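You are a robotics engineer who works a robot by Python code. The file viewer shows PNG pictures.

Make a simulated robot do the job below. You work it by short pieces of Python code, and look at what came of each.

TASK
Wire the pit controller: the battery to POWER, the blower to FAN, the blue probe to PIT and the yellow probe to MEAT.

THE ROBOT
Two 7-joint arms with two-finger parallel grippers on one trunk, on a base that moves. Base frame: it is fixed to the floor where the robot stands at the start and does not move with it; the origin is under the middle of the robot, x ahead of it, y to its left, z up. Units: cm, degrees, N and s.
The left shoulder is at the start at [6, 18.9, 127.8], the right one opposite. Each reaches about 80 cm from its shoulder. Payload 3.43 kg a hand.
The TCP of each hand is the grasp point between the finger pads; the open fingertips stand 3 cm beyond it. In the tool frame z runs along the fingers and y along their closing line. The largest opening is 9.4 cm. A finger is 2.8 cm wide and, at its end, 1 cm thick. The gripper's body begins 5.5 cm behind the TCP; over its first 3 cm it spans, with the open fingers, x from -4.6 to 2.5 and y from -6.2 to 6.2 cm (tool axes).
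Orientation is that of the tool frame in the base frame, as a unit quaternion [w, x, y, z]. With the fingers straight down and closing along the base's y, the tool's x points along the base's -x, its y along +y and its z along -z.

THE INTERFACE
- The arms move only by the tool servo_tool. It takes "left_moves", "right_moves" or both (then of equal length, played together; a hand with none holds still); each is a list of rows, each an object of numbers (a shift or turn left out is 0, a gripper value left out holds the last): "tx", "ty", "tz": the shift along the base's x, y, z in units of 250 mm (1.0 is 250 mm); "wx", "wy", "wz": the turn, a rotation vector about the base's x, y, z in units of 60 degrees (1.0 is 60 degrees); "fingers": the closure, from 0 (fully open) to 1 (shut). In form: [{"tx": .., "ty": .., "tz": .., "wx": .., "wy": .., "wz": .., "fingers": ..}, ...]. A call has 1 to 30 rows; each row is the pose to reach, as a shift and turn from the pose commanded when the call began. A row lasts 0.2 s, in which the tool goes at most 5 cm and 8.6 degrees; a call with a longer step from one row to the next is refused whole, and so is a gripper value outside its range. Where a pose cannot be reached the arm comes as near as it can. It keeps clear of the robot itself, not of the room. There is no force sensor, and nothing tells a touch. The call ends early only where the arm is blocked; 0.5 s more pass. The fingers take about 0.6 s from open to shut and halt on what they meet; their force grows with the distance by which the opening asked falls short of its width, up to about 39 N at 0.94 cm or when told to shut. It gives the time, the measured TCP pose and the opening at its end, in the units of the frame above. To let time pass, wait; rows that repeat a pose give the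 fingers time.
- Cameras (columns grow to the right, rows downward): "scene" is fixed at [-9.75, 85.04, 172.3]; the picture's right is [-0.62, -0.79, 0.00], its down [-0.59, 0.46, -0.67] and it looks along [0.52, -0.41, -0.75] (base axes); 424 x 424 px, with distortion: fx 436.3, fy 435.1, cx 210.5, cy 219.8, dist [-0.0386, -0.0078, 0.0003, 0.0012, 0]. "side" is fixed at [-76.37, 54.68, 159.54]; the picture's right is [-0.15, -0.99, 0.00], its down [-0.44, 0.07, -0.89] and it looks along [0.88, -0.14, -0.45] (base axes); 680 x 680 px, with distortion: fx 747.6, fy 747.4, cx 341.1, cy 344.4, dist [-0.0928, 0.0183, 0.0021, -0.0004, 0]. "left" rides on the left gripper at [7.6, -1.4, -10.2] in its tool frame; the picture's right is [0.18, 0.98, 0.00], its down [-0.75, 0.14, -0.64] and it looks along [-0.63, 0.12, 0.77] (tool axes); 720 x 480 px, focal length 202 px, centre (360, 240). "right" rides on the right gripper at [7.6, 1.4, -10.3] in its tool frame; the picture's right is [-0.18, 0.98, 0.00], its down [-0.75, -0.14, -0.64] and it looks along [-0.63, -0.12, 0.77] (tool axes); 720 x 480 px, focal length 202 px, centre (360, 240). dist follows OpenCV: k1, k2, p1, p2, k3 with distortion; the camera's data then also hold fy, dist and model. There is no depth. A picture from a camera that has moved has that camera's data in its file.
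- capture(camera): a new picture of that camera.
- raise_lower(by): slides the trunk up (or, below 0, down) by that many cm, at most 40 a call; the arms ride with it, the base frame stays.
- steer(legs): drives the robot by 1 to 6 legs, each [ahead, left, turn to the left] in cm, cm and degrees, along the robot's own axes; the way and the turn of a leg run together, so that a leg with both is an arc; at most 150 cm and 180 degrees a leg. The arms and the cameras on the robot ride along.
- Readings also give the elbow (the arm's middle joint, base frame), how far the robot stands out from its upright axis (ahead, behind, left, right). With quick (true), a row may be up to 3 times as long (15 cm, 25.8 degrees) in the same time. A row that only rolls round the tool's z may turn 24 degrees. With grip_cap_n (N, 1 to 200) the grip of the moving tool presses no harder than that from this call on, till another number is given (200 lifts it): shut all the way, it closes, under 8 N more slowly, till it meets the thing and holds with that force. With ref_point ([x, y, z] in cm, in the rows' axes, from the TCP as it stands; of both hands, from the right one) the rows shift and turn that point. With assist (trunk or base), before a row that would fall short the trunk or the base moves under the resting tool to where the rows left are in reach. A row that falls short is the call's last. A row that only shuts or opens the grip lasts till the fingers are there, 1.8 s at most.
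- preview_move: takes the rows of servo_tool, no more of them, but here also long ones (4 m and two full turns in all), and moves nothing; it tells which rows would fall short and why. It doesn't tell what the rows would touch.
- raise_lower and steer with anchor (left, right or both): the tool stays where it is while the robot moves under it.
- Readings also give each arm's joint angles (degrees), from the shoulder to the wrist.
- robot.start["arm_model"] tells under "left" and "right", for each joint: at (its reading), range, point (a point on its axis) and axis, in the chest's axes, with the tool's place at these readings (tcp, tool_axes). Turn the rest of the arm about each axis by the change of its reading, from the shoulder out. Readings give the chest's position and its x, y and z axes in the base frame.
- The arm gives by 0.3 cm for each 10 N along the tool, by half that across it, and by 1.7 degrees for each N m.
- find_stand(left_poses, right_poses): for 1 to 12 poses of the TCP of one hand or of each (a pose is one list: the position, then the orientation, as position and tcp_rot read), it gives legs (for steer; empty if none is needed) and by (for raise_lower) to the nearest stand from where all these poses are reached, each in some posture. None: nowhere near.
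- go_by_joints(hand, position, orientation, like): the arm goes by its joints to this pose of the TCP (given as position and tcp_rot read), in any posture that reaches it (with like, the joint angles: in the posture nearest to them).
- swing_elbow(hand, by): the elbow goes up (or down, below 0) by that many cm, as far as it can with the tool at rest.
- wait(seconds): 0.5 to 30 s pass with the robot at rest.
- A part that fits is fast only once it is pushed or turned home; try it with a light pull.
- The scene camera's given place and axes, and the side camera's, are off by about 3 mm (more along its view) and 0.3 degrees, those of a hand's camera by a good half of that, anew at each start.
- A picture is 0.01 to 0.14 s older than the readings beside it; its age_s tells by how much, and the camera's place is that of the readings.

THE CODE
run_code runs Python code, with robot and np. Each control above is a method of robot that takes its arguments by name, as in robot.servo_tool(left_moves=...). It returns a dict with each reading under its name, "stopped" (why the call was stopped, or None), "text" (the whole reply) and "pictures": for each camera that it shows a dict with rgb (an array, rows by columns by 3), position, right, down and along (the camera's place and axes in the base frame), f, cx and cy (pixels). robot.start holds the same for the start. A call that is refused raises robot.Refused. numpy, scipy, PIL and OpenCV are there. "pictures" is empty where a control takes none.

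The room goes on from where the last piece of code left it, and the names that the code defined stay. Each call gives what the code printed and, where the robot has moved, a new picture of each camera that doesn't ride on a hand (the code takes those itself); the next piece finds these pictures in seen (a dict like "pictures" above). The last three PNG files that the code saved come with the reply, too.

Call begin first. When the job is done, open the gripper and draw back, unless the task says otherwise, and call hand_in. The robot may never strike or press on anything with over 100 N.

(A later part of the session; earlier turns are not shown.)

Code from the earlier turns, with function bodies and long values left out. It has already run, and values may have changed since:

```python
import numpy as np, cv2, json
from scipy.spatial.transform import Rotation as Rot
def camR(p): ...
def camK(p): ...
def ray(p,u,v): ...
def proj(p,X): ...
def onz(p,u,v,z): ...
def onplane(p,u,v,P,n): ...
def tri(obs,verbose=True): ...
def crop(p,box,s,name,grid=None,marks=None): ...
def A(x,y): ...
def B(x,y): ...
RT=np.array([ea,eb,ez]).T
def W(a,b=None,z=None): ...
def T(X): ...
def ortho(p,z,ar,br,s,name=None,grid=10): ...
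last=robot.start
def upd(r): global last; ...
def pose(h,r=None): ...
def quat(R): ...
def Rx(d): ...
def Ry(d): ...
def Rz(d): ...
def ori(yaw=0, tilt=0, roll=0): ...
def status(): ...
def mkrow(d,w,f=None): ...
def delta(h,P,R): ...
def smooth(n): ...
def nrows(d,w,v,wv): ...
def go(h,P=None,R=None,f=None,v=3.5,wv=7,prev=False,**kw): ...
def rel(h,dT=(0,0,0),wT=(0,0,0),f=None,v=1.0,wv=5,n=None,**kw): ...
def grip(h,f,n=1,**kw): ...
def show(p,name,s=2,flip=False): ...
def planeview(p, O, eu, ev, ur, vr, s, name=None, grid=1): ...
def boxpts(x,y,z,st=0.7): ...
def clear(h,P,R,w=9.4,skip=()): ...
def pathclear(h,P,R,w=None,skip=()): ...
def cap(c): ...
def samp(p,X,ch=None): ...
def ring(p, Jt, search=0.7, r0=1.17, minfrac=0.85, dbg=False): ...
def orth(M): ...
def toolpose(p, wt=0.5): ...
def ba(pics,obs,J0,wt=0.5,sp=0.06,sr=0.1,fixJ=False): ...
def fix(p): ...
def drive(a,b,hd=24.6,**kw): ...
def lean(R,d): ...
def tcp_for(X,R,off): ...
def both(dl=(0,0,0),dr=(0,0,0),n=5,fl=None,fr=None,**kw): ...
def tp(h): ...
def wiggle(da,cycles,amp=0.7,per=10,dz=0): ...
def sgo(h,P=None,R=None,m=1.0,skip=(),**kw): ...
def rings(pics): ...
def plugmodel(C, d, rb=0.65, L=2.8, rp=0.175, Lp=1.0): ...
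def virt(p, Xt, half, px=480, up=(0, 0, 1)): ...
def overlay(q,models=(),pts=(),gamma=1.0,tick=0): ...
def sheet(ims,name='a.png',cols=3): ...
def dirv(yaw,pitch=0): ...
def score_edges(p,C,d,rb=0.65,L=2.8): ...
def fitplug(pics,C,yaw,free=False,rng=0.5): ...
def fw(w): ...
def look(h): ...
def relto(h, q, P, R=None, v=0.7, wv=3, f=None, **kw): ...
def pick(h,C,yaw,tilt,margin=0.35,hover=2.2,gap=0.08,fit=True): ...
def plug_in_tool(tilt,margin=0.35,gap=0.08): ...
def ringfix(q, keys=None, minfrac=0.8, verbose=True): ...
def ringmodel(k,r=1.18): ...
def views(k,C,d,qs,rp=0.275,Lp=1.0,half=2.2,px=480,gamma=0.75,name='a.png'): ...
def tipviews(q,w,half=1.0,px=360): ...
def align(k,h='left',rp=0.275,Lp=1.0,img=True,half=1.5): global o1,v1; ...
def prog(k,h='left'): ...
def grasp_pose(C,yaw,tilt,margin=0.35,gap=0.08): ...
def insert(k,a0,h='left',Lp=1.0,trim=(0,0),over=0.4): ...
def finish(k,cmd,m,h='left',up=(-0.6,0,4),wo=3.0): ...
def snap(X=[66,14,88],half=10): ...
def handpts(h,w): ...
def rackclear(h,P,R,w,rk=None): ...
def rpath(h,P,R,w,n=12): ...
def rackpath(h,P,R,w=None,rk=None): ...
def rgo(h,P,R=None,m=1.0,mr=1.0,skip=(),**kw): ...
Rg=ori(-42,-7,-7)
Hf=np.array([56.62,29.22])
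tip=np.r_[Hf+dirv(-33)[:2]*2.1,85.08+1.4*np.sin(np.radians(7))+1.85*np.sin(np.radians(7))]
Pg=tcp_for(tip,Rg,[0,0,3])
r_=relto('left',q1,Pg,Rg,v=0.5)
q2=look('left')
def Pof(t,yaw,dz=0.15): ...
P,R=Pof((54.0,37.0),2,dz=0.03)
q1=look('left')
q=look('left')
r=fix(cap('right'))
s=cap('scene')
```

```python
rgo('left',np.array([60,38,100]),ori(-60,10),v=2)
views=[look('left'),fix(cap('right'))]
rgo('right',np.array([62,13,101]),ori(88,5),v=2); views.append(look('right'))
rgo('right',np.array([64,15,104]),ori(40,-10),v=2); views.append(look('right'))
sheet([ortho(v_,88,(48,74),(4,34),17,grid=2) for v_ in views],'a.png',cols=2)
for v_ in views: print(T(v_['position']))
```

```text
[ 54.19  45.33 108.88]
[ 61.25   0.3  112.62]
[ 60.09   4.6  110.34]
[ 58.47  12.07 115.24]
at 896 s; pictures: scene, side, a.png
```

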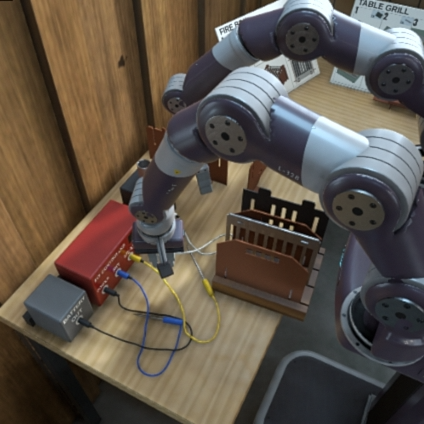

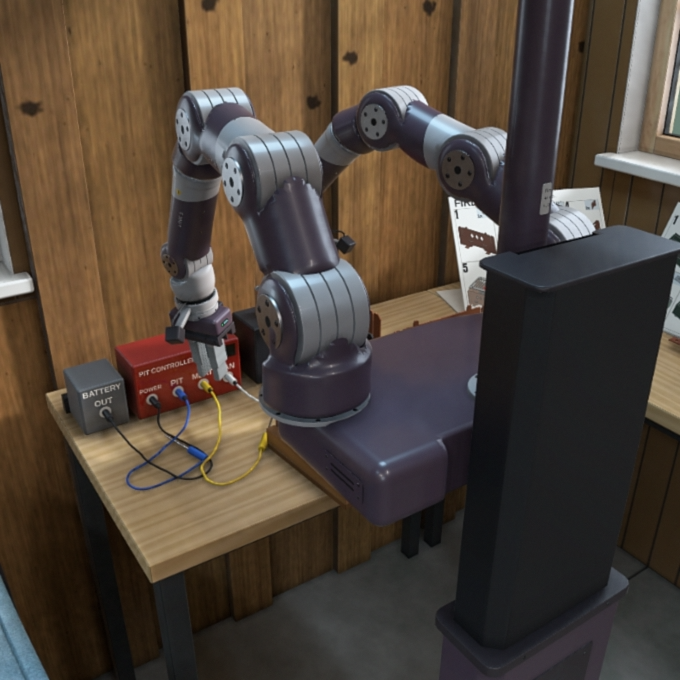

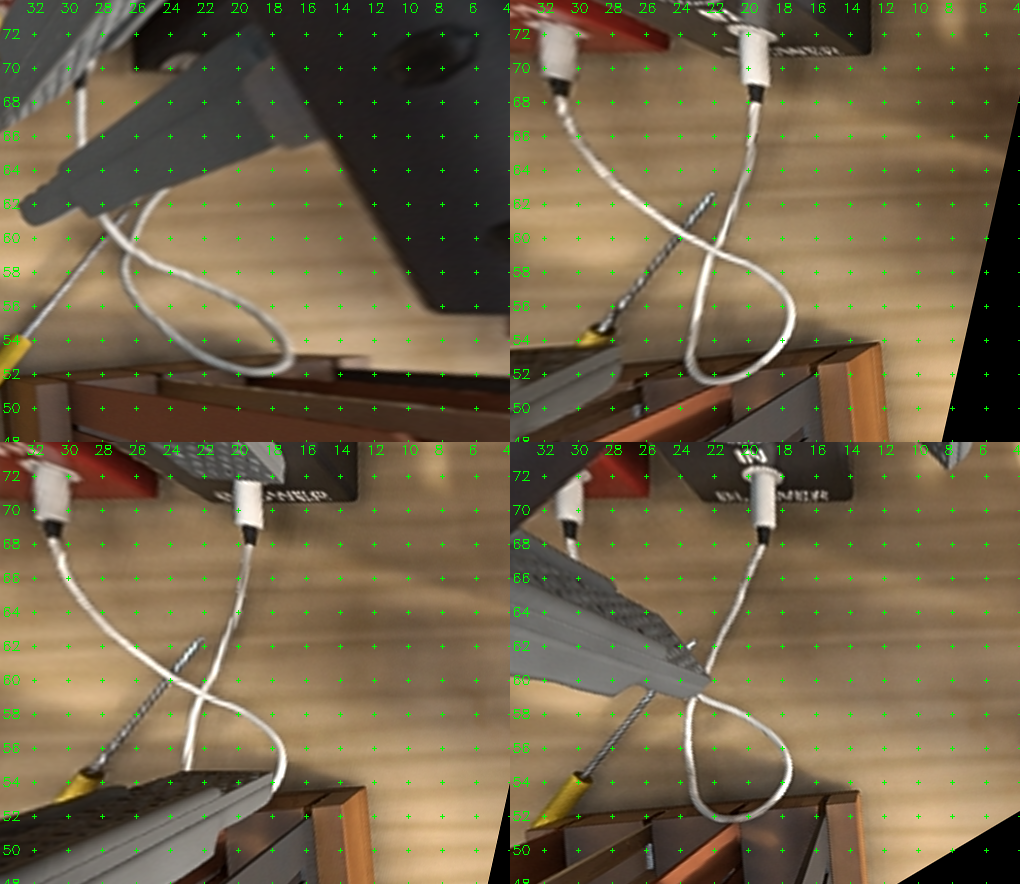

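```python
def pl(P,R):
    qx=Rot.from_matrix(R).as_quat(); return [float(v_) for v_ in W(np.array(P,float))]+[float(qx[3]),float(qx[0]),float(qx[1]),float(qx[2])]
for tl in (35,45,55):
    R=ori(3,tl); 
    ps=[pl(tcp_for([a_,21.5,87.3],R,[0,0,3]),R) for a_ in (28,36,44)]
    for lt in (-7,15):
        try:
            r_=robot.find_stand(left_poses=[pl([54,38,90],ori(0,lt,-7))],right_poses=ps); print(tl,lt,r_['text'][:300])
        except Exception as e: print(tl,lt,e)
print({k_:v_ for k_,v_ in last.items() if k_ not in('pictures','text')})
```

```text
35 -7 legs: [[-15.0, 7.5, 0.0], [0.0, 0.0, -30.0]]
by: -10.0
35 15 legs: [[0.0, 15.0, 0.0]]
by: 10.0
45 -7 legs: [[0.0, 7.5, 0.0]]
by: 10.0
45 15 legs: [[0.0, 7.5, 0.0]]
by: 10.0
55 -7 legs: [[0.0, 15.0, 0.0], [0.0, 0.0, -30.0]]
by: 10.0
55 15 legs: [[-7.5, -7.5, 0.0]]
by: -30.0
{'stopped': None, 'clock': 896.2, 'left_position': [38.85, 59.57, 100.01], 'left_tcp_rot': [0.083, 0.301, 0.95, -0.028], 'left_width': 2.19, 'left_joint angles': [-2.2, 34.0, 32.1, 85.8, 21.5, 24.2, -76.9], 'left_elbow': [20.96, 55.57, 142.45], 'right_position': [51.88, 40.04, 103.88], 'right_tcp_rot': [-0.069, -0.546, 0.834, -0.045], 'right_width': 9.4, 'right_joint angles': [-13.8, 52.3, 9.2, 72.1, -5.4, 54.9, -24.7], 'right_elbow': [35.87, 29.1, 140.61], 'trunk travel left (down, up)': [-83.4, 15.6], 'robot x, y, heading': [0.56, 26.77, 24.5], 'stands out': [60.0, 26.4, 26.4, 26.8], 'chest position': [0.69, 26.77, 126.17], 'chest axes': [[0.9095, 0.4157, -0.0023], [-0.4157, 0.9095, -0.0003], [0.0019, 0.0012, 1.0]]}
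at 896 s; pictures: scene, side
```

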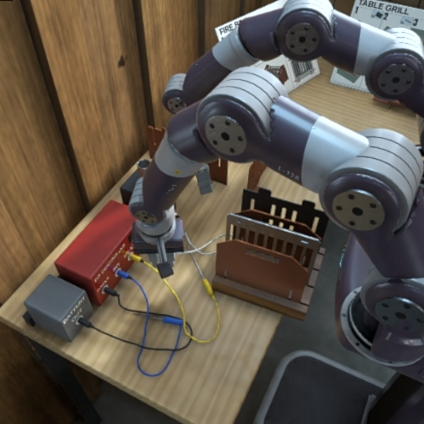

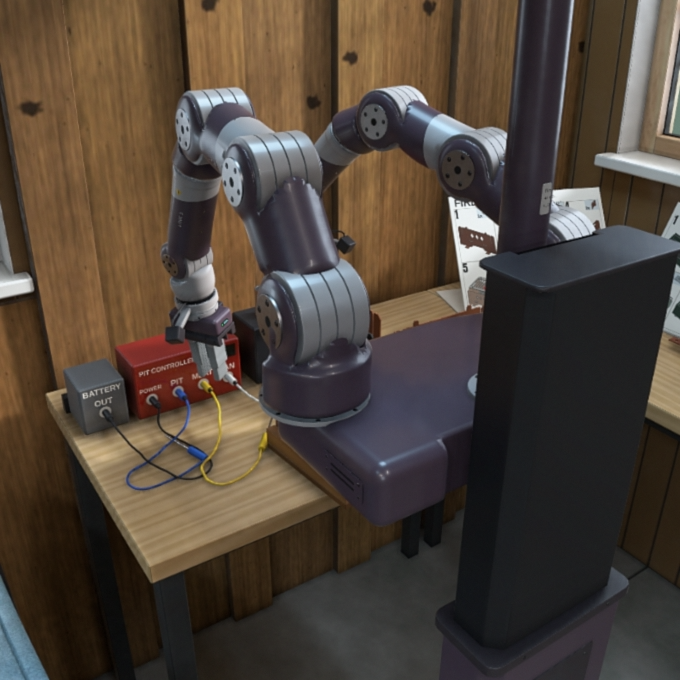

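```python
AM=robot.start['arm_model']; print(AM['right'])
```

```text
{'at': [-40.61, -1.78, 12.46, 115.59, 0.0, 53.72, 40.6], 'range': [[-129.0, 129.0], [-18.0, 155.0], [-26.0, 95.0], [2.0, 147.0], [-164.0, 164.0], [-115.0, 55.0], [-172.0, 172.0]], 'point': [[5.98, -19.0, -9.98], [5.98, -19.01, 0.02], [5.6, -19.34, 15.89], [10.42, -15.22, 30.85], [17.28, -9.34, 28.53], [28.54, 0.32, 17.66], [28.54, 0.33, 10.66]], 'axis': [[0.0002, 0.001, -1.0], [-0.6509, 0.7592, 0.0006], [-0.6509, 0.7592, 0.0006], [-0.6509, 0.7592, 0.0006], [0.6121, 0.5253, -0.591], [-0.6509, 0.7591, 0.0006], [0.0002, 0.001, -1.0]], 'slides': [False, False, False, False, False, False, False], 'tcp': [28.54, 0.34, -2.84], 'tool_axes': [[-1.0, -0.0002, -0.0002], [-0.0002, 1.0, 0.001], [0.0002, 0.001, -1.0]]}
at 896 s; pictures: none, as the robot has not moved
```

```python
from scipy.optimize import least_squares
def fk(h,j,full=False):
    m=AM[h]; R=np.eye(3); t=np.zeros(3); pts=[];axs=[]
    for i in range(7):
        p=np.array(m['point'][i]); ax=np.array(m['axis'][i]); ax/=np.linalg.norm(ax)
        pts.append(R@p+t); axs.append(R@ax)
        Ri=Rot.from_rotvec(ax*np.radians(j[i]-m['at'][i])).as_matrix()
        t=t+R@(p-Ri@p); R=R@Ri
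    P=R@np.array(m['tcp'])+t; Rt=R@np.array(m['tool_axes']).T
    return (P,Rt,np.array(pts),np.array(axs)) if full else (P,Rt)
ch=np.array(last['chest position']); CA=np.array(last['chest axes']).T
for h in('left','right'):
    P,Rt=fk(h,last[h+'_joint angles']); print(ch+CA@P-pose(h)[0], np.degrees(Rot.from_matrix(CA@Rt@pose(h)[1].T).magnitude()))
def ik(h,P,R,base,cz,j0=None,hd=0):
    Rc=Rz(hd); Pc=Rc.T@(np.array(P)-[base[0],base[1],cz]); Rr=Rc.T@RT.T@R
    rg=np.array(AM[h]['range']); mid=rg.mean(1); hw=(rg[:,1]-rg[:,0])/2
    j0=np.array(j0 if j0 is not None else AM[h]['at'],float)
    def f(j):
        p,r=fk(h,j); return np.r_[(p-Pc),np.degrees(Rot.from_matrix(r@Rr.T).as_rotvec())*0.5,0.03*((j-mid)/hw)**3]
    s=least_squares(f,np.clip(j0,rg[:,0]+1,rg[:,1]-1),bounds=(rg[:,0],rg[:,1]))
    p,r,pts,axs=fk(h,s.x,True); return s.x,np.linalg.norm(f(s.x)[:6]),(Rc@pts.T).T+[base[0],base[1],cz],(Rc@axs.T).T
np.set_printoptions(precision=1,suppress=True,linewidth=160)
for base,cz in [((-3,24),122),((-3,34),122),((-8,34),120),((0,34),130)]:
    print('base',base,cz)
    for lt in(-7,15):
        j,e,_,_=ik('left',[54,38,90],ori(0,lt,-7),base,cz,last['left_joint angles']); print('  left',lt,j,'err %.2f'%e)
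    for tl in (40,55):
      for a_ in (28,44):
        R=ori(3,tl); tipp=np.array([a_,21.5,87.3]); j,e,pts,axs=ik('right',tcp_for(tipp,R,[0,0,3]),R,base,cz)
        tq=[np.dot(np.cross((tipp-pts[i])/100,[45,0,0]),axs[i]) for i in range(7)]
        print('  right',tl,a_,j,'err %.2f'%e,'wrist',pts[5],'tq',np.array(tq))
np.set_printoptions(precision=2)
```

```text
[-0.1   0.07  0.14] 0.04669033588864196
[ 0.07 -0.04  0.08] 0.17501371844192237
base (-3, 24) 122
  left -7 [-2.4 75.9  0.2 57.7  9.1 53.3 -3.9] err 0.00
  left 15 [ -2.9  58.4  14.7  78.1  24.6  14.6 -19.2] err 0.00
  right 40 28 [-57.7  32.4  57.6 109.5  40.9 -53.3  19.9] err 0.00 wrist [ 12.9  20.7 105.3] tq [  7.4  -8.4 -11.6 -10.7   2.6  -7.4  -0. ]
  right 40 44 [-31.2  41.1  42.5  95.9  28.6 -39.5  -0.5] err 0.00 wrist [ 28.9  20.7 105.3] tq [  7.4 -13.4 -18.  -17.3   0.3  -8.1  -0. ]
  right 55 28 [-69.5  44.7  58.2 104.4  53.6 -68.9  26.8] err 0.00 wrist [  8.8  20.5 100.8] tq [ 7.4 -5.5 -7.3 -6.2  3.  -5.2 -0. ]
  right 55 44 [-35.4  45.6  50.3  91.5  30.  -61.3   4.4] err 0.00 wrist [ 24.8  20.5 100.8] tq [  7.4 -12.7 -16.8 -15.    0.9  -6.   -0. ]
base (-3, 34) 122
  left -7 [-12.9  84.5 -12.3  58.4  10.3  55.    6.2] err 0.11
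  left 15 [-15.1  60.7  13.8  73.5   9.9  15.9   6.9] err 0.00
  right 40 28 [-29.9  33.   65.3 116.   17.8 -72.   15.5] err 0.00 wrist [ 12.9  20.7 105.3] tq [  2.9 -13.6 -18.7 -16.5   2.6  -7.6  -0. ]
  right 40 44 [-12.4  37.1  48.2 100.2   8.5 -45.4   1.2] err 0.00 wrist [ 28.9  20.7 105.3] tq [  2.9 -15.3 -20.8 -19.9   0.5  -8.1  -0. ]
  right 55 28 [-43.4  46.9  69.7 107.3  32.1 -91.1  26.7] err 0.00 wrist [  8.8  20.5 100.8] tq [  2.9 -11.4 -14.9 -11.6   3.2  -5.2  -0. ]
  right 55 44 [-14.1  42.8  55.9  95.9   9.8 -69.4   2.9] err 0.00 wrist [ 24.8  20.5 100.8] tq [  2.9 -15.2 -20.2 -17.7   0.8  -6.   -0. ]
base (-8, 34) 120
  left -7 [-12.   84.6 -12.3  53.5   9.9  55.    6.2] err 3.25
  left 15 [-13.7  67.4   8.5  60.    6.6  28.    9.2] err 0.00
  right 40 28 [-20.9  26.2  60.8 115.3  13.  -61.5   7.6] err 0.00 wrist [ 12.9  20.7 105.3] tq [  2.9 -13.8 -19.7 -18.6   1.4  -7.9  -0. ]
  right 40 44 [-10.5  38.9  39.9  97.5   8.2 -36.3  -0.9] err 0.00 wrist [ 28.9  20.7 105.3] tq [  2.9 -14.5 -20.  -19.8   0.2  -8.1  -0. ]
  right 55 28 [-26.9  37.1  67.6 108.6  19.5 -86.1  12.8] err 0.00 wrist [  8.8  20.5 100.8] tq [  2.9 -13.1 -18.2 -15.2   1.9  -5.8  -0. ]
  right 55 44 [-11.6  41.8  49.5  94.    8.1 -60.2   0.8] err 0.00 wrist [ 24.8  20.5 100.8] tq [  2.9 -14.4 -19.6 -18.    0.6  -6.   -0. ]
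base (0, 34) 130
  left -7 [-13.7  85.6   1.7  52.4  11.8  46.1   4.6] err 0.00
  left 15 [-16.1  68.9  17.7  70.8  21.2   6.7  -3.6] err 0.00
  right 40 28 [-39.4  58.4  62.8 102.8  22.9 -79.   24.8] err 0.00 wrist [ 12.9  20.7 105.3] tq [  2.9 -14.9 -17.8 -13.9   3.8  -7.1  -0. ]
  right 40 44 [-13.9  53.9  49.5  91.9   8.6 -55.2   3.5] err 0.00 wrist [ 28.9  20.7 105.3] tq [  2.9 -18.7 -22.7 -19.7   0.9  -8.   -0. ]
  right 55 28 [-63.   71.5  63.1  93.4  45.4 -85.4  40.1] err 0.00 wrist [  8.8  20.5 100.8] tq [ 2.9 -8.7 -9.8 -7.   4.3 -4.3 -0. ]
  right 55 44 [-16.2  60.   58.8  82.1  11.2 -75.4   4.8] err 0.00 wrist [ 24.8  20.5 100.8] tq [  2.9 -18.5 -21.9 -17.3   1.   -6.   -0. ]
at 896 s; pictures: none, as the robot has not moved
```

```python
rgo('right',np.array([63,11,106]),ori(88,22),v=2.5)
grip('left',fw(1.7),n=4)
Hf=np.array([54.0,31.2]); yw=-40
Rg=ori(-42,-7,-7); tip=np.r_[Hf+dirv(yw)[:2]*5.5,85.08+1.4*np.sin(np.radians(7))+1.85*np.sin(np.radians(7))]; Pg=tcp_for(tip,Rg,[0,0,3]); print(tip,Pg,rackclear('left',Pg,Rg,1.7))
rgo('left',np.array([61,35,98]),Rg,v=2)
rgo('left',Pg+[0.6,0.8,4],Rg,v=1.5)
q=look('left'); r=fix(cap('right'))
sheet([ortho(q,85.6,(48,68),(20,40),32,grid=2),ortho(r,85.6,(48,68),(18,38),32,grid=2)])
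```

```text
[58.21 27.66 85.48] [58.73 27.69 88.43] [(0.88, 'cam', 'plates'), (1.13, 'body', 'plates'), (4.04, 'finger', 'base')]
at 904 s; pictures: scene, side, a.png
```

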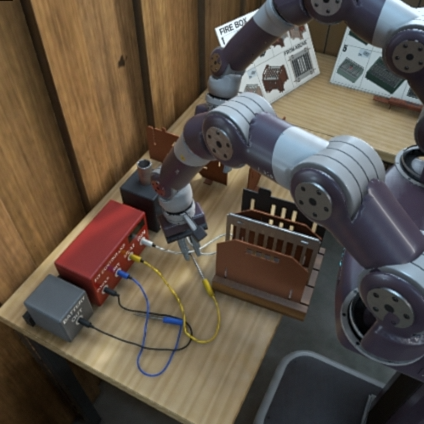

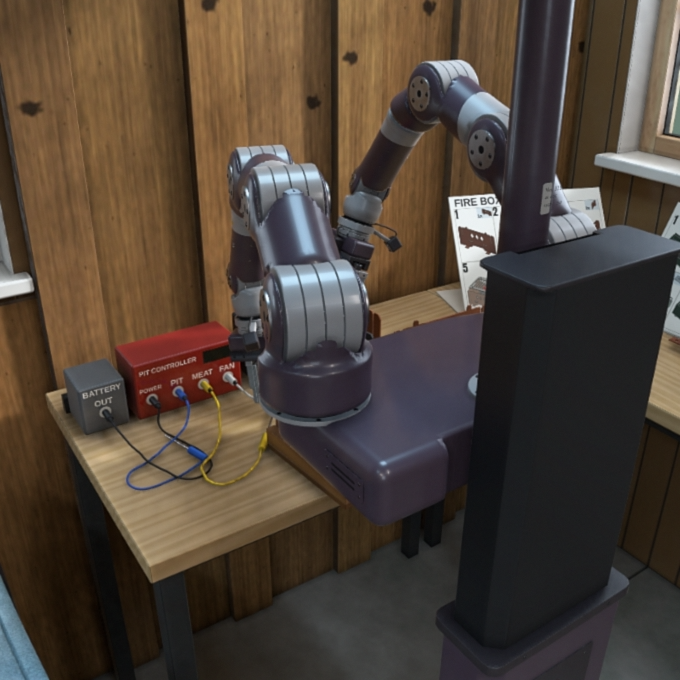

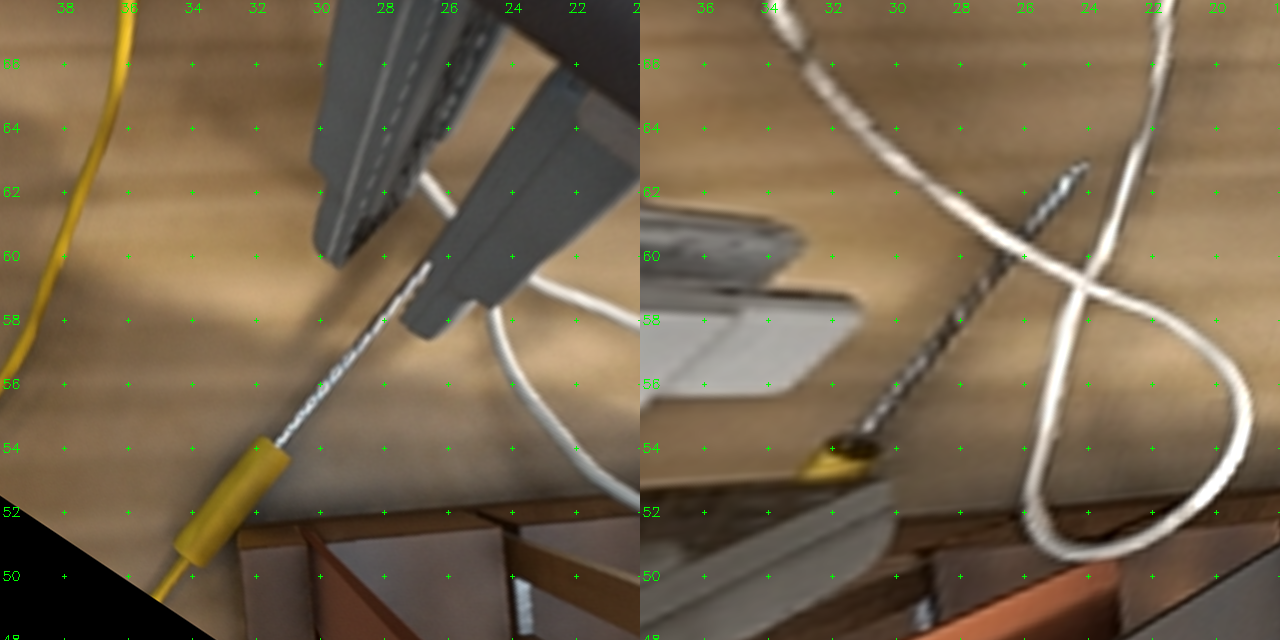

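```python
tip[:2]=[58.3,27.85]; Pg=tcp_for(tip,Rg,[0,0,3])
relto('left',q,Pg+[0.1,0,2.0],Rg,v=0.8); q1=look('left')
r_=relto('left',q1,Pg,Rg,v=0.5); q2=look('left'); print(r_['stopped'],T(q2['tp'])-Pg)
grip('left',1,n=1,grip_cap_n=15); print('w',last['left_width'])
q=look('left'); P,R=Pof((58.4,33.2),-34); relto('left',q,P,R,v=0.8,wv=3)
q3=look('left'); print('w',last['left_width'])
assert last['left_width']>0.15
P,R=Pof((57.0,37.6),-3); relto('left',q3,P,R,v=0.8,wv=4)
q=look('left'); r=fix(cap('right')); print('w',last['left_width'])
sheet([ortho(q,85.6,(42,72),(22,50),22,grid=2),ortho(r,85.6,(42,72),(14,42),22,grid=2)])
```

```text
None [-0.14 -0.14 -0.05]
w 0.31
w 0.31
w 0.31
at 915 s; pictures: scene, side, a.png
```

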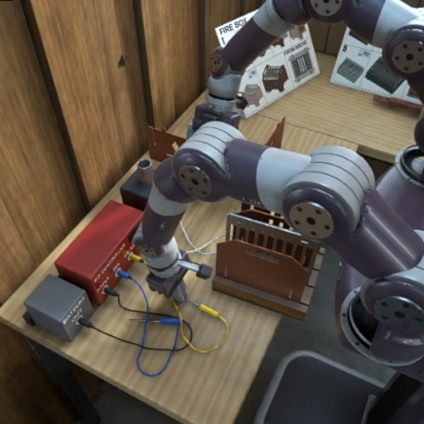

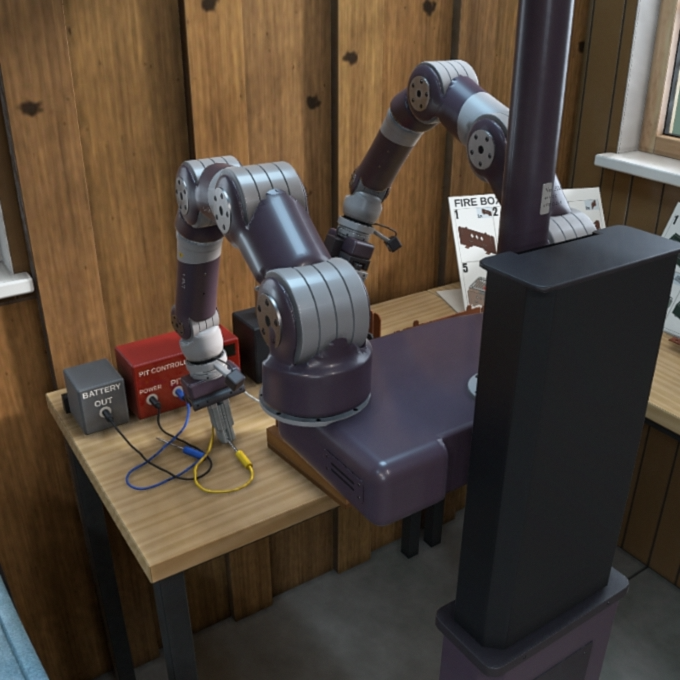

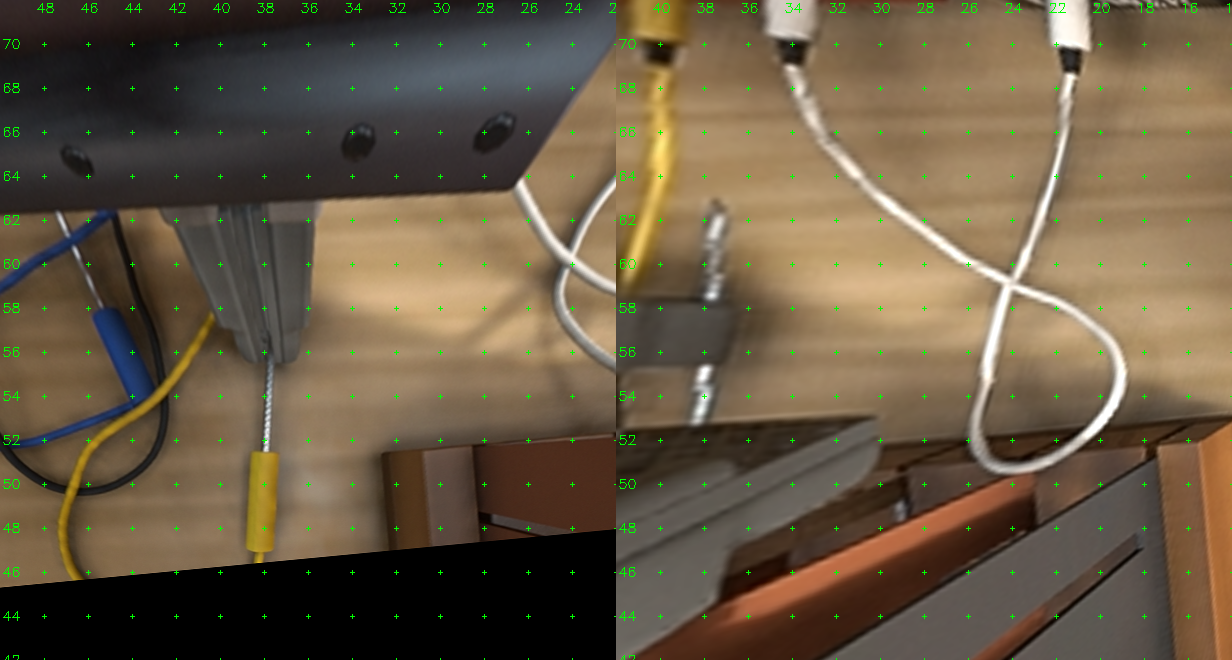

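```python
grip('right',1,n=1,grip_cap_n=200)
for roll in (18,24):
  for tilt in (5,15):
    R=ori(88,tilt,roll); zt=85.12+1.0*np.sin(np.radians(roll))+1.4*np.sin(np.radians(tilt))
    for t_ in [(56.2,21.2),(57.5,15),(60.5,9)]:
        P=tcp_for([t_[0],t_[1],zt],R,[0,0,3]); j,e,pts,_=ik('right',P,R,T(np.r_[last['robot x, y, heading'][:2],0])[:2],last['chest position'][2],last['right_joint angles'])
        print(roll,tilt,t_,rackclear('right',P,R,0)[0],clear('right',P,R,0,skip=('table','plates','rackbase'))[0],j.round(0),round(e,2))
```

```text
18 5 (56.2, 21.2) (0.09, 'body', 'plates') (4.53, 'body', 'blower') [-17.  75.   4.  72.  15.  45. -82.] 0.0
18 5 (57.5, 15) (1.43, 'body', 'plates') (1.49, 'cam', 'stand2') [ -9.  75.   3.  73.  12.  46. -87.] 0.0
18 5 (60.5, 9) (5.36, 'body', 'plates') (0.0, 'cam', 'stand1') [ -2.  80.   1.  65.   8.  52. -91.] 0.0
18 15 (56.2, 21.2) (0.0, 'body', 'plates') (4.36, 'cam', 'stand2') [-12.  74.   5.  75.  28.  43. -97.] 0.0
18 15 (57.5, 15) (1.54, 'body', 'plates') (0.07, 'cam', 'stand2') [  -4.   75.    4.   75.   24.   45. -101.] 0.0
18 15 (60.5, 9) (6.41, 'body', 'plates') (0.0, 'cam', 'stand1') [   3.   80.    1.   65.   18.   53. -102.] 0.0
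24 5 (56.2, 21.2) (1.12, 'body', 'plates') (3.21, 'body', 'blower') [-16.  87. -12.  72.  15.  55. -82.] 0.2
24 5 (57.5, 15) (2.5, 'body', 'plates') (1.86, 'body', 'blower') [ -9.  86. -12.  73.  11.  55. -86.] 0.37
24 5 (60.5, 9) (6.35, 'body', 'plates') (0.0, 'cam', 'stand1') [ -2.  87. -12.  71.   8.  55. -91.] 1.93
24 15 (56.2, 21.2) (0.69, 'body', 'plates') (3.1, 'body', 'blower') [-12.  79.   1.  69.  25.  53. -93.] 0.0
24 15 (57.5, 15) (2.65, 'body', 'plates') (1.2, 'cam', 'stand2') [ -4.  86. -12.  75.  21.  55. -97.] 0.08
24 15 (60.5, 9) (7.32, 'body', 'plates') (0.0, 'body', 'stand1') [   3.   87.  -12.   72.   18.   55. -100.] 2.02
at 916 s; pictures: scene, side
```

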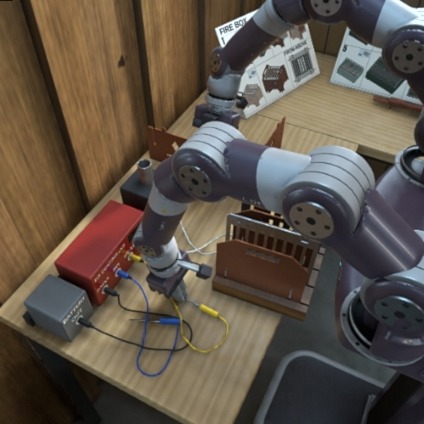

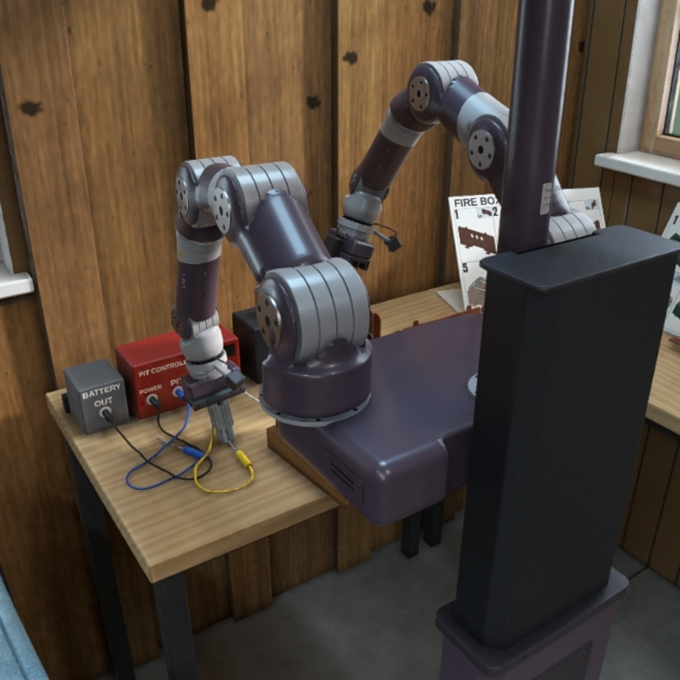

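```python
def swp(t,yaw,tilt,roll,dz=0):
    R=ori(yaw,tilt,roll); zt=85.15+1.0*abs(np.sin(np.radians(roll)))+1.4*abs(np.sin(np.radians(tilt)))+dz
    return tcp_for([t[0],t[1],zt],R,[0,0,3]),R
B=T(np.r_[last['robot x, y, heading'][:2],0])[:2]
WP=[((58.5,27.0),88,15,12),((59.3,21),88,3,10),((60.5,15.5),80,-5,6),((61.5,12.5),70,-8,4)]
for w_ in WP:
    P,R=swp(*w_); j,e,pts,_=ik('right',P,R,B,last['chest position'][2],last['right_joint angles'])
    print(w_,rackclear('right',P,R,0)[0],clear('right',P,R,0,skip=('table','plates','rackbase'))[:2],j.round(0),round(e,2))
```

```text
((58.5, 27.0), 88, 15, 12) (1.55, 'body', 'plates') [(4.08, 'body', 'blower'), (4.13, 'body', 'ctl')] [-19.  74.   6.  70.  30.  39. -92.] 0.0
((59.3, 21), 88, 3, 10) (1.9, 'body', 'plates') [(3.52, 'body', 'blower'), (4.25, 'body', 'ctl')] [-18.  74.   6.  71.  10.  39. -78.] 0.0
((60.5, 15.5), 80, -5, 6) (2.32, 'body', 'plates') [(2.45, 'body', 'blower'), (4.59, 'cam', 'stand2')] [-15.  72.   6.  73.  -4.  36. -62.] 0.0
((61.5, 12.5), 70, -8, 4) (3.65, 'body', 'plates') [(0.95, 'body', 'blower'), (3.34, 'cam', 'stand2')] [-12.  73.   6.  72.  -8.  37. -52.] 0.0
at 916 s; pictures: none, as the robot has not moved
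```

```python
WP[-1]=((60.6,12.5),76,-5,2)
P,R=swp(*WP[0],dz=12); rgo('right',P+[1,-3,0],R,v=2.5)
P,R=swp(*WP[0],dz=3); rgo('right',P,R,v=1.5)
q=look('right'); print(T(q['tp'])-P); P,R=swp(*WP[0]); r_=relto('right',q,P,R,v=0.7); q1=look('right'); print(r_['stopped'],T(q1['tp'])-P)
l=fix(cap('left'))
sheet([ortho(q1,85.6,(48,72),(10,36),24,grid=2),ortho(l,85.6,(48,72),(10,36),24,grid=2)])
```

```text
[-0.14 -0.    0.05]
None [ 0.07 -0.02  0.06]
at 922 s; pictures: scene, side, a.png
```

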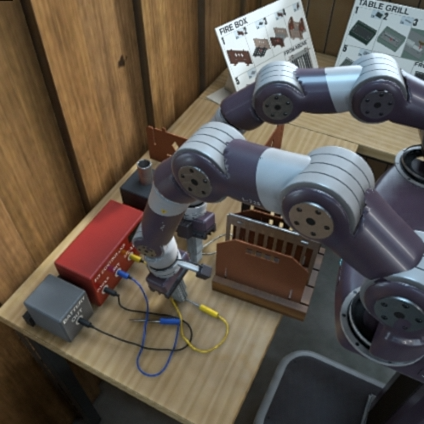

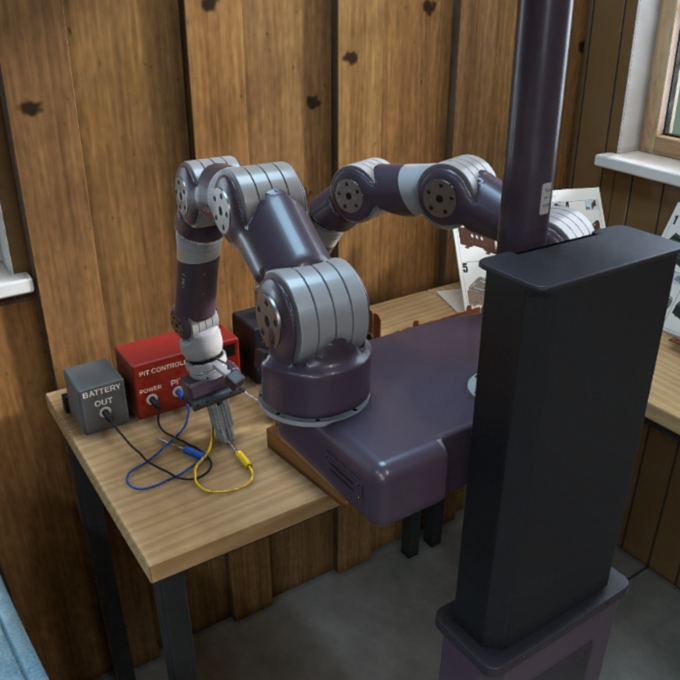

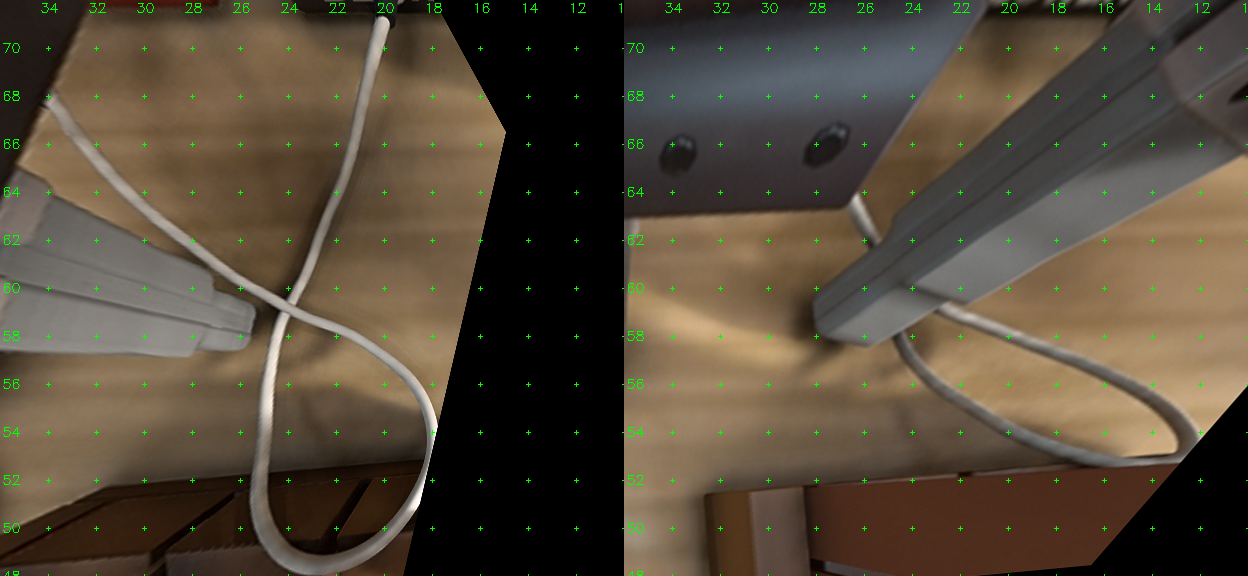

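```python
WP=[((58.5,27.0),88,15,12),((59.3,21),88,5,9),((60.3,16.5),82,1,5),((60.6,13),76,0,2)]
ims=[]; q=q1
for w_ in WP[1:3]:
    P,R=swp(*w_,dz=-0.03); print(rackclear('right',P,R,0)[0],clear('right',P,R,0,skip=('table','plates','rackbase'))[0])
    r_=relto('right',q,P,R,v=0.8,wv=3); q=look('right'); print(r_['stopped'],T(q['tp'])-P); l=fix(cap('left'))
    ims+=[ortho(q,86,(48,72),(4,34),20,grid=2),ortho(l,86,(48,72),(4,34),20,grid=2)]
sheet(ims,cols=2)
```

```text
(1.69, 'body', 'plates') (3.78, 'body', 'blower')
None [-0.01  0.17 -0.1 ]
(1.83, 'body', 'plates') (3.2, 'body', 'blower')
None [0.07 0.08 0.01]
at 927 s; pictures: scene, side, a.png
```

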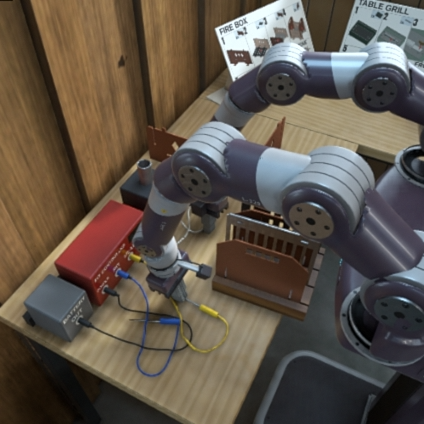

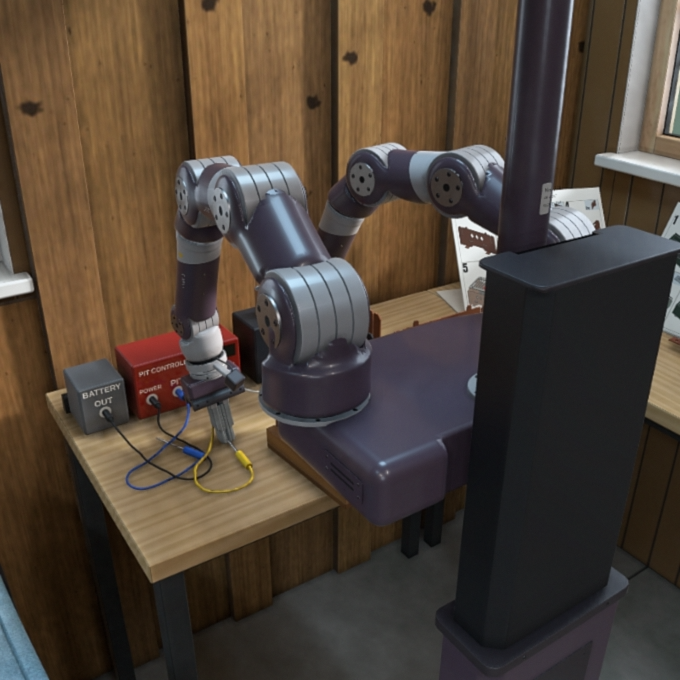

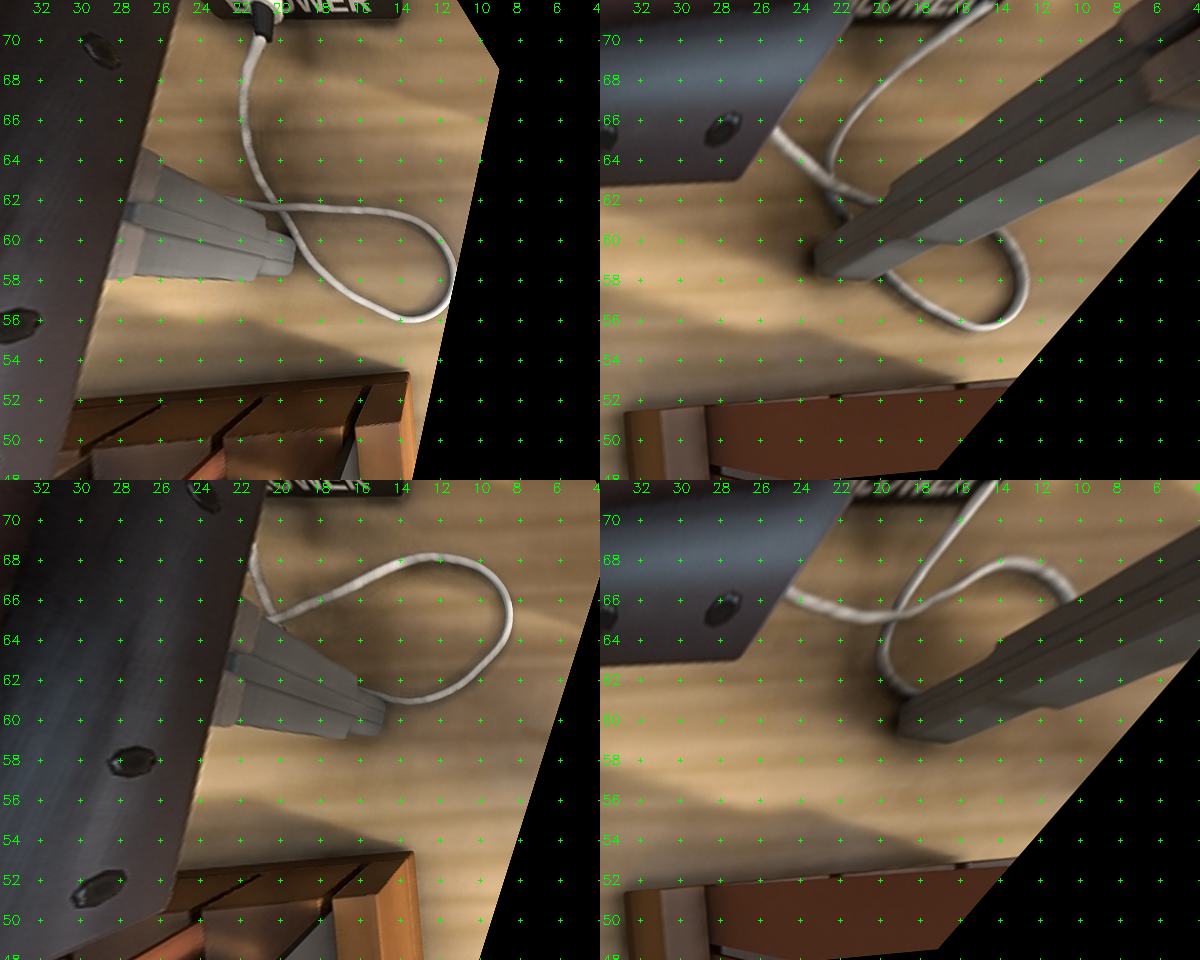

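```python
rel('right',(0.7,-1.5,0),v=0.6)
rel('right',(-0.3,0,6),v=1.2); upd(robot.wait(seconds=1.5))
rgo('right',np.array([61.5,20,104]),ori(88,5),v=2)
q=look('right'); l=fix(cap('left'))
sheet([ortho(q,85.5,(48,76),(2,34),20,grid=2),ortho(l,85.5,(48,76),(2,34),20,grid=2)])
```

```text
at 934 s; pictures: scene, side, a.png
```

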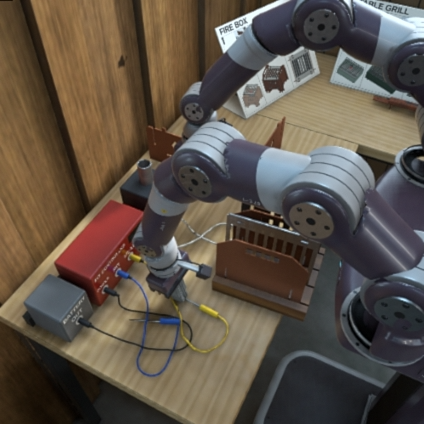

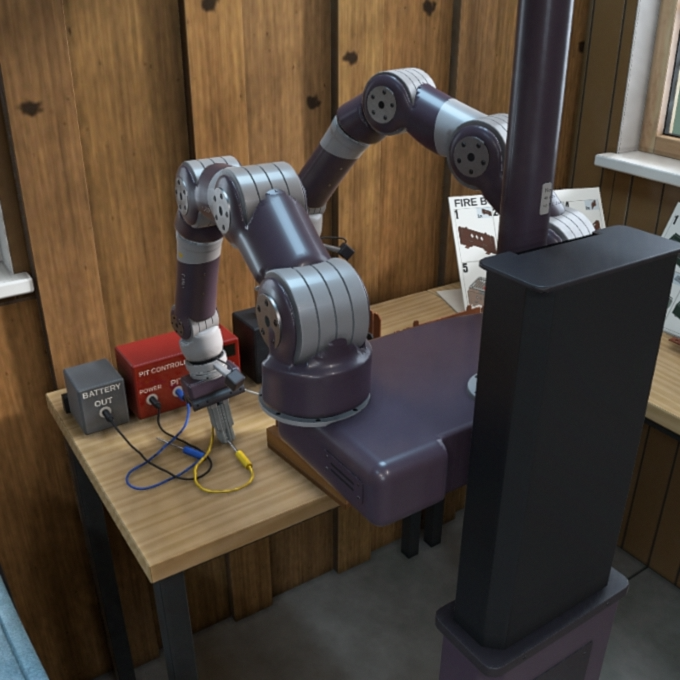

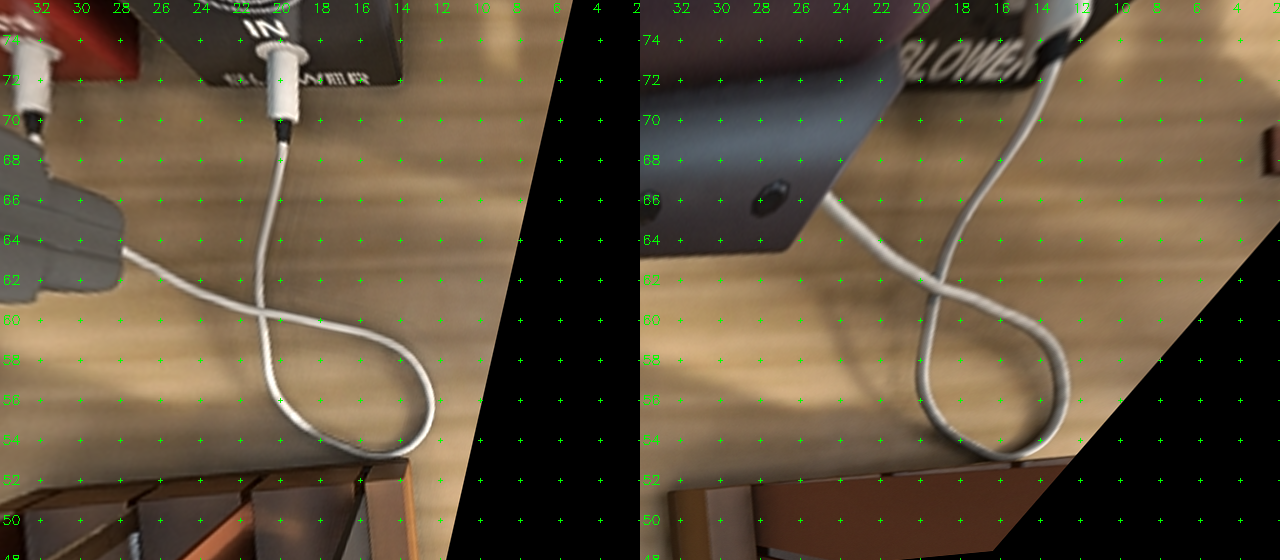

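```python
np.set_printoptions(precision=1)
Pl=tp('left')+[-1.5,0,1.0]; Rl=pose('left')[1]; print(Pl)
for base,cz in [((-1,27),128),((-3,27),126),((-3,27),130),((-5,27),126)]:
    j,e,_,_=ik('left',Pl,Rl,base,cz,last['left_joint angles']); print(base,cz,'left',j,'err %.2f'%e)
    for tl in (38,):
      for a_ in (27,31,44):
        R=ori(3,tl); tipp=np.array([a_,21.5,87.3]); j,e,pts,axs=ik('right',tcp_for(tipp,R,[0,0,3]),R,base,cz)
        tq=[np.dot(np.cross((tipp-pts[i])/100,[45,0,0]),axs[i]) for i in range(7)]
        print('  right',tl,a_,j,'err %.2f'%e,'wrist',pts[5],'elbow',pts[3],'tq',np.array(tq))
np.set_printoptions(precision=2)
```

```text
[55.7 37.9 89.5]
(-1, 27) 128 left [-5.9 87.7 -0.9 47.6  9.2 52.6 -3.6] err 0.00
  right 38 27 [-59.3  48.7  58.  105.2  36.  -60.7  30.1] err 0.00 wrist [ 12.6  20.7 105.8] elbow [ 18.3  30.5 130.6] tq [  6.1  -9.4 -11.8 -10.    4.1  -6.9  -0. ]
  right 38 31 [-47.7  47.7  56.3 102.9  30.2 -59.6  21.5] err 0.00 wrist [ 16.6  20.7 105.8] elbow [ 22.7  27.5 131.5] tq [  6.1 -12.3 -15.6 -13.4   3.1  -7.5  -0. ]
  right 38 44 [-27.4  50.1  45.9  91.1  21.3 -44.6   4.1] err 0.00 wrist [ 29.6  20.7 105.8] elbow [ 29.5  20.7 133.1] tq [  6.1 -16.3 -20.3 -18.3   0.8  -8.3  -0. ]
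(-3, 27) 126 left [ -5.7  92.3 -12.3  51.    8.9  55.   -3.1] err 0.70
  right 38 27 [-53.1  42.4  58.6 107.1  33.3 -59.4  24.8] err 0.00 wrist [ 12.6  20.7 105.8] elbow [ 18.4  28.5 131.3] tq [  6.1 -10.5 -13.6 -11.9   3.4  -7.3  -0. ]
  right 38 31 [-43.2  41.9  56.4 104.3  28.4 -56.9  17.2] err 0.00 wrist [ 16.6  20.7 105.8] elbow [ 21.8  25.7 132.1] tq [  6.1 -12.7 -16.6 -14.7   2.5  -7.8  -0. ]
  right 38 44 [-25.6  47.1  44.2  91.7  21.3 -40.8   1.7] err 0.00 wrist [ 29.6  20.7 105.8] elbow [ 27.7  19.8 133. ] tq [  6.1 -15.7 -20.1 -18.6   0.5  -8.3  -0. ]
(-3, 27) 130 left [ -5.7  99.5 -12.3  43.4   8.8  55.   -3.1] err 0.97
  right 38 27 [-53.1  53.7  55.7 101.1  32.6 -61.3  26.2] err 0.00 wrist [ 12.6  20.7 105.8] elbow [ 19.   29.3 130.9] tq [  6.1 -11.6 -14.1 -11.8   3.7  -7.2  -0. ]
  right 38 31 [-43.2  52.8  53.7  98.5  27.7 -58.9  18.5] err 0.00 wrist [ 16.6  20.7 105.8] elbow [ 22.6  26.4 131.8] tq [  6.1 -14.  -17.2 -14.6   2.7  -7.7  -0. ]
  right 38 44 [-25.6  55.9  42.9  86.   20.6 -42.5   2.7] err 0.00 wrist [ 29.6  20.7 105.8] elbow [ 28.5  20.2 133.1] tq [  6.1 -17.3 -21.  -18.6   0.6  -8.3  -0. ]
(-5, 27) 126 left [ -5.5  93.4 -12.3  47.9   8.7  55.   -3. ] err 1.98
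  right 38 27 [-47.7  42.1  57.6 105.8  30.6 -58.4  20.7] err 0.00 wrist [ 12.6  20.7 105.8] elbow [ 18.3  27.  131.7] tq [  6.1 -11.7 -15.3 -13.4   3.   -7.6  -0. ]
  right 38 31 [-39.3  42.   54.9 102.7  26.5 -54.9  14. ] err 0.00 wrist [ 16.6  20.7 105.8] elbow [ 21.1  24.4 132.5] tq [  6.1 -13.5 -17.6 -15.7   2.1  -7.9  -0. ]
  right 38 44 [-24.   49.   41.4  89.6  21.1 -38.   -0.1] err 0.00 wrist [ 29.6  20.7 105.8] elbow [ 26.4  19.3 132.9] tq [  6.1 -15.9 -20.2 -18.7   0.3  -8.3  -0. ]
at 934 s; pictures: none, as the robot has not moved
```

```python
def lp(t,yaw,tilt,roll,w=0.9,dz=0):
    R=ori(yaw,tilt,roll); zt=85.1+1.4*abs(np.sin(np.radians(tilt)))+(1+w/2)*abs(np.sin(np.radians(roll)))+dz
    return tcp_for([t[0],t[1],zt],R,[0,0,3]),R
q=look('left'); t0=T(q['tp']+q['tR']@[0,0,3]); print(t0)
P,R=lp(t0,-3,-7,-7); relto('left',q,P,R,v=0.3)
grip('left',fw(0.9),n=4); q=look('left'); print(last['left_width'])
P,R=lp(t0,-3,0,-4,dz=0.03); relto('left',q,P,R,v=0.5,wv=2); q=look('left')
P,R=lp(t0,-3,14,-6); print(rackclear('left',P,R,1)); relto('left',q,P,R,v=0.5,wv=2); q1=look('left'); print(T(q1['tp'])-P)
grip('left',1,n=1,grip_cap_n=15); print('w',last['left_width'])
rel('left',(-1.0,0.3,1.0),v=0.5); q=look('left'); print('w',last['left_width'])
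r=fix(cap('right'))
sheet([overlay(virt(q1,t0,6,450),gamma=0.8),overlay(virt(q,t0,6,450),gamma=0.8),overlay(virt(r,t0,9,450),gamma=0.8)])
```

```text
[56.88 37.57 85.53]
0.79
[(2.38, 'body', 'plates'), (4.75, 'finger', 'base'), (5.08, 'body', 'base')]
[ 0.09 -0.03  0.35]
w 0.06
w 0.04
at 944 s; pictures: scene, side, a.png
```

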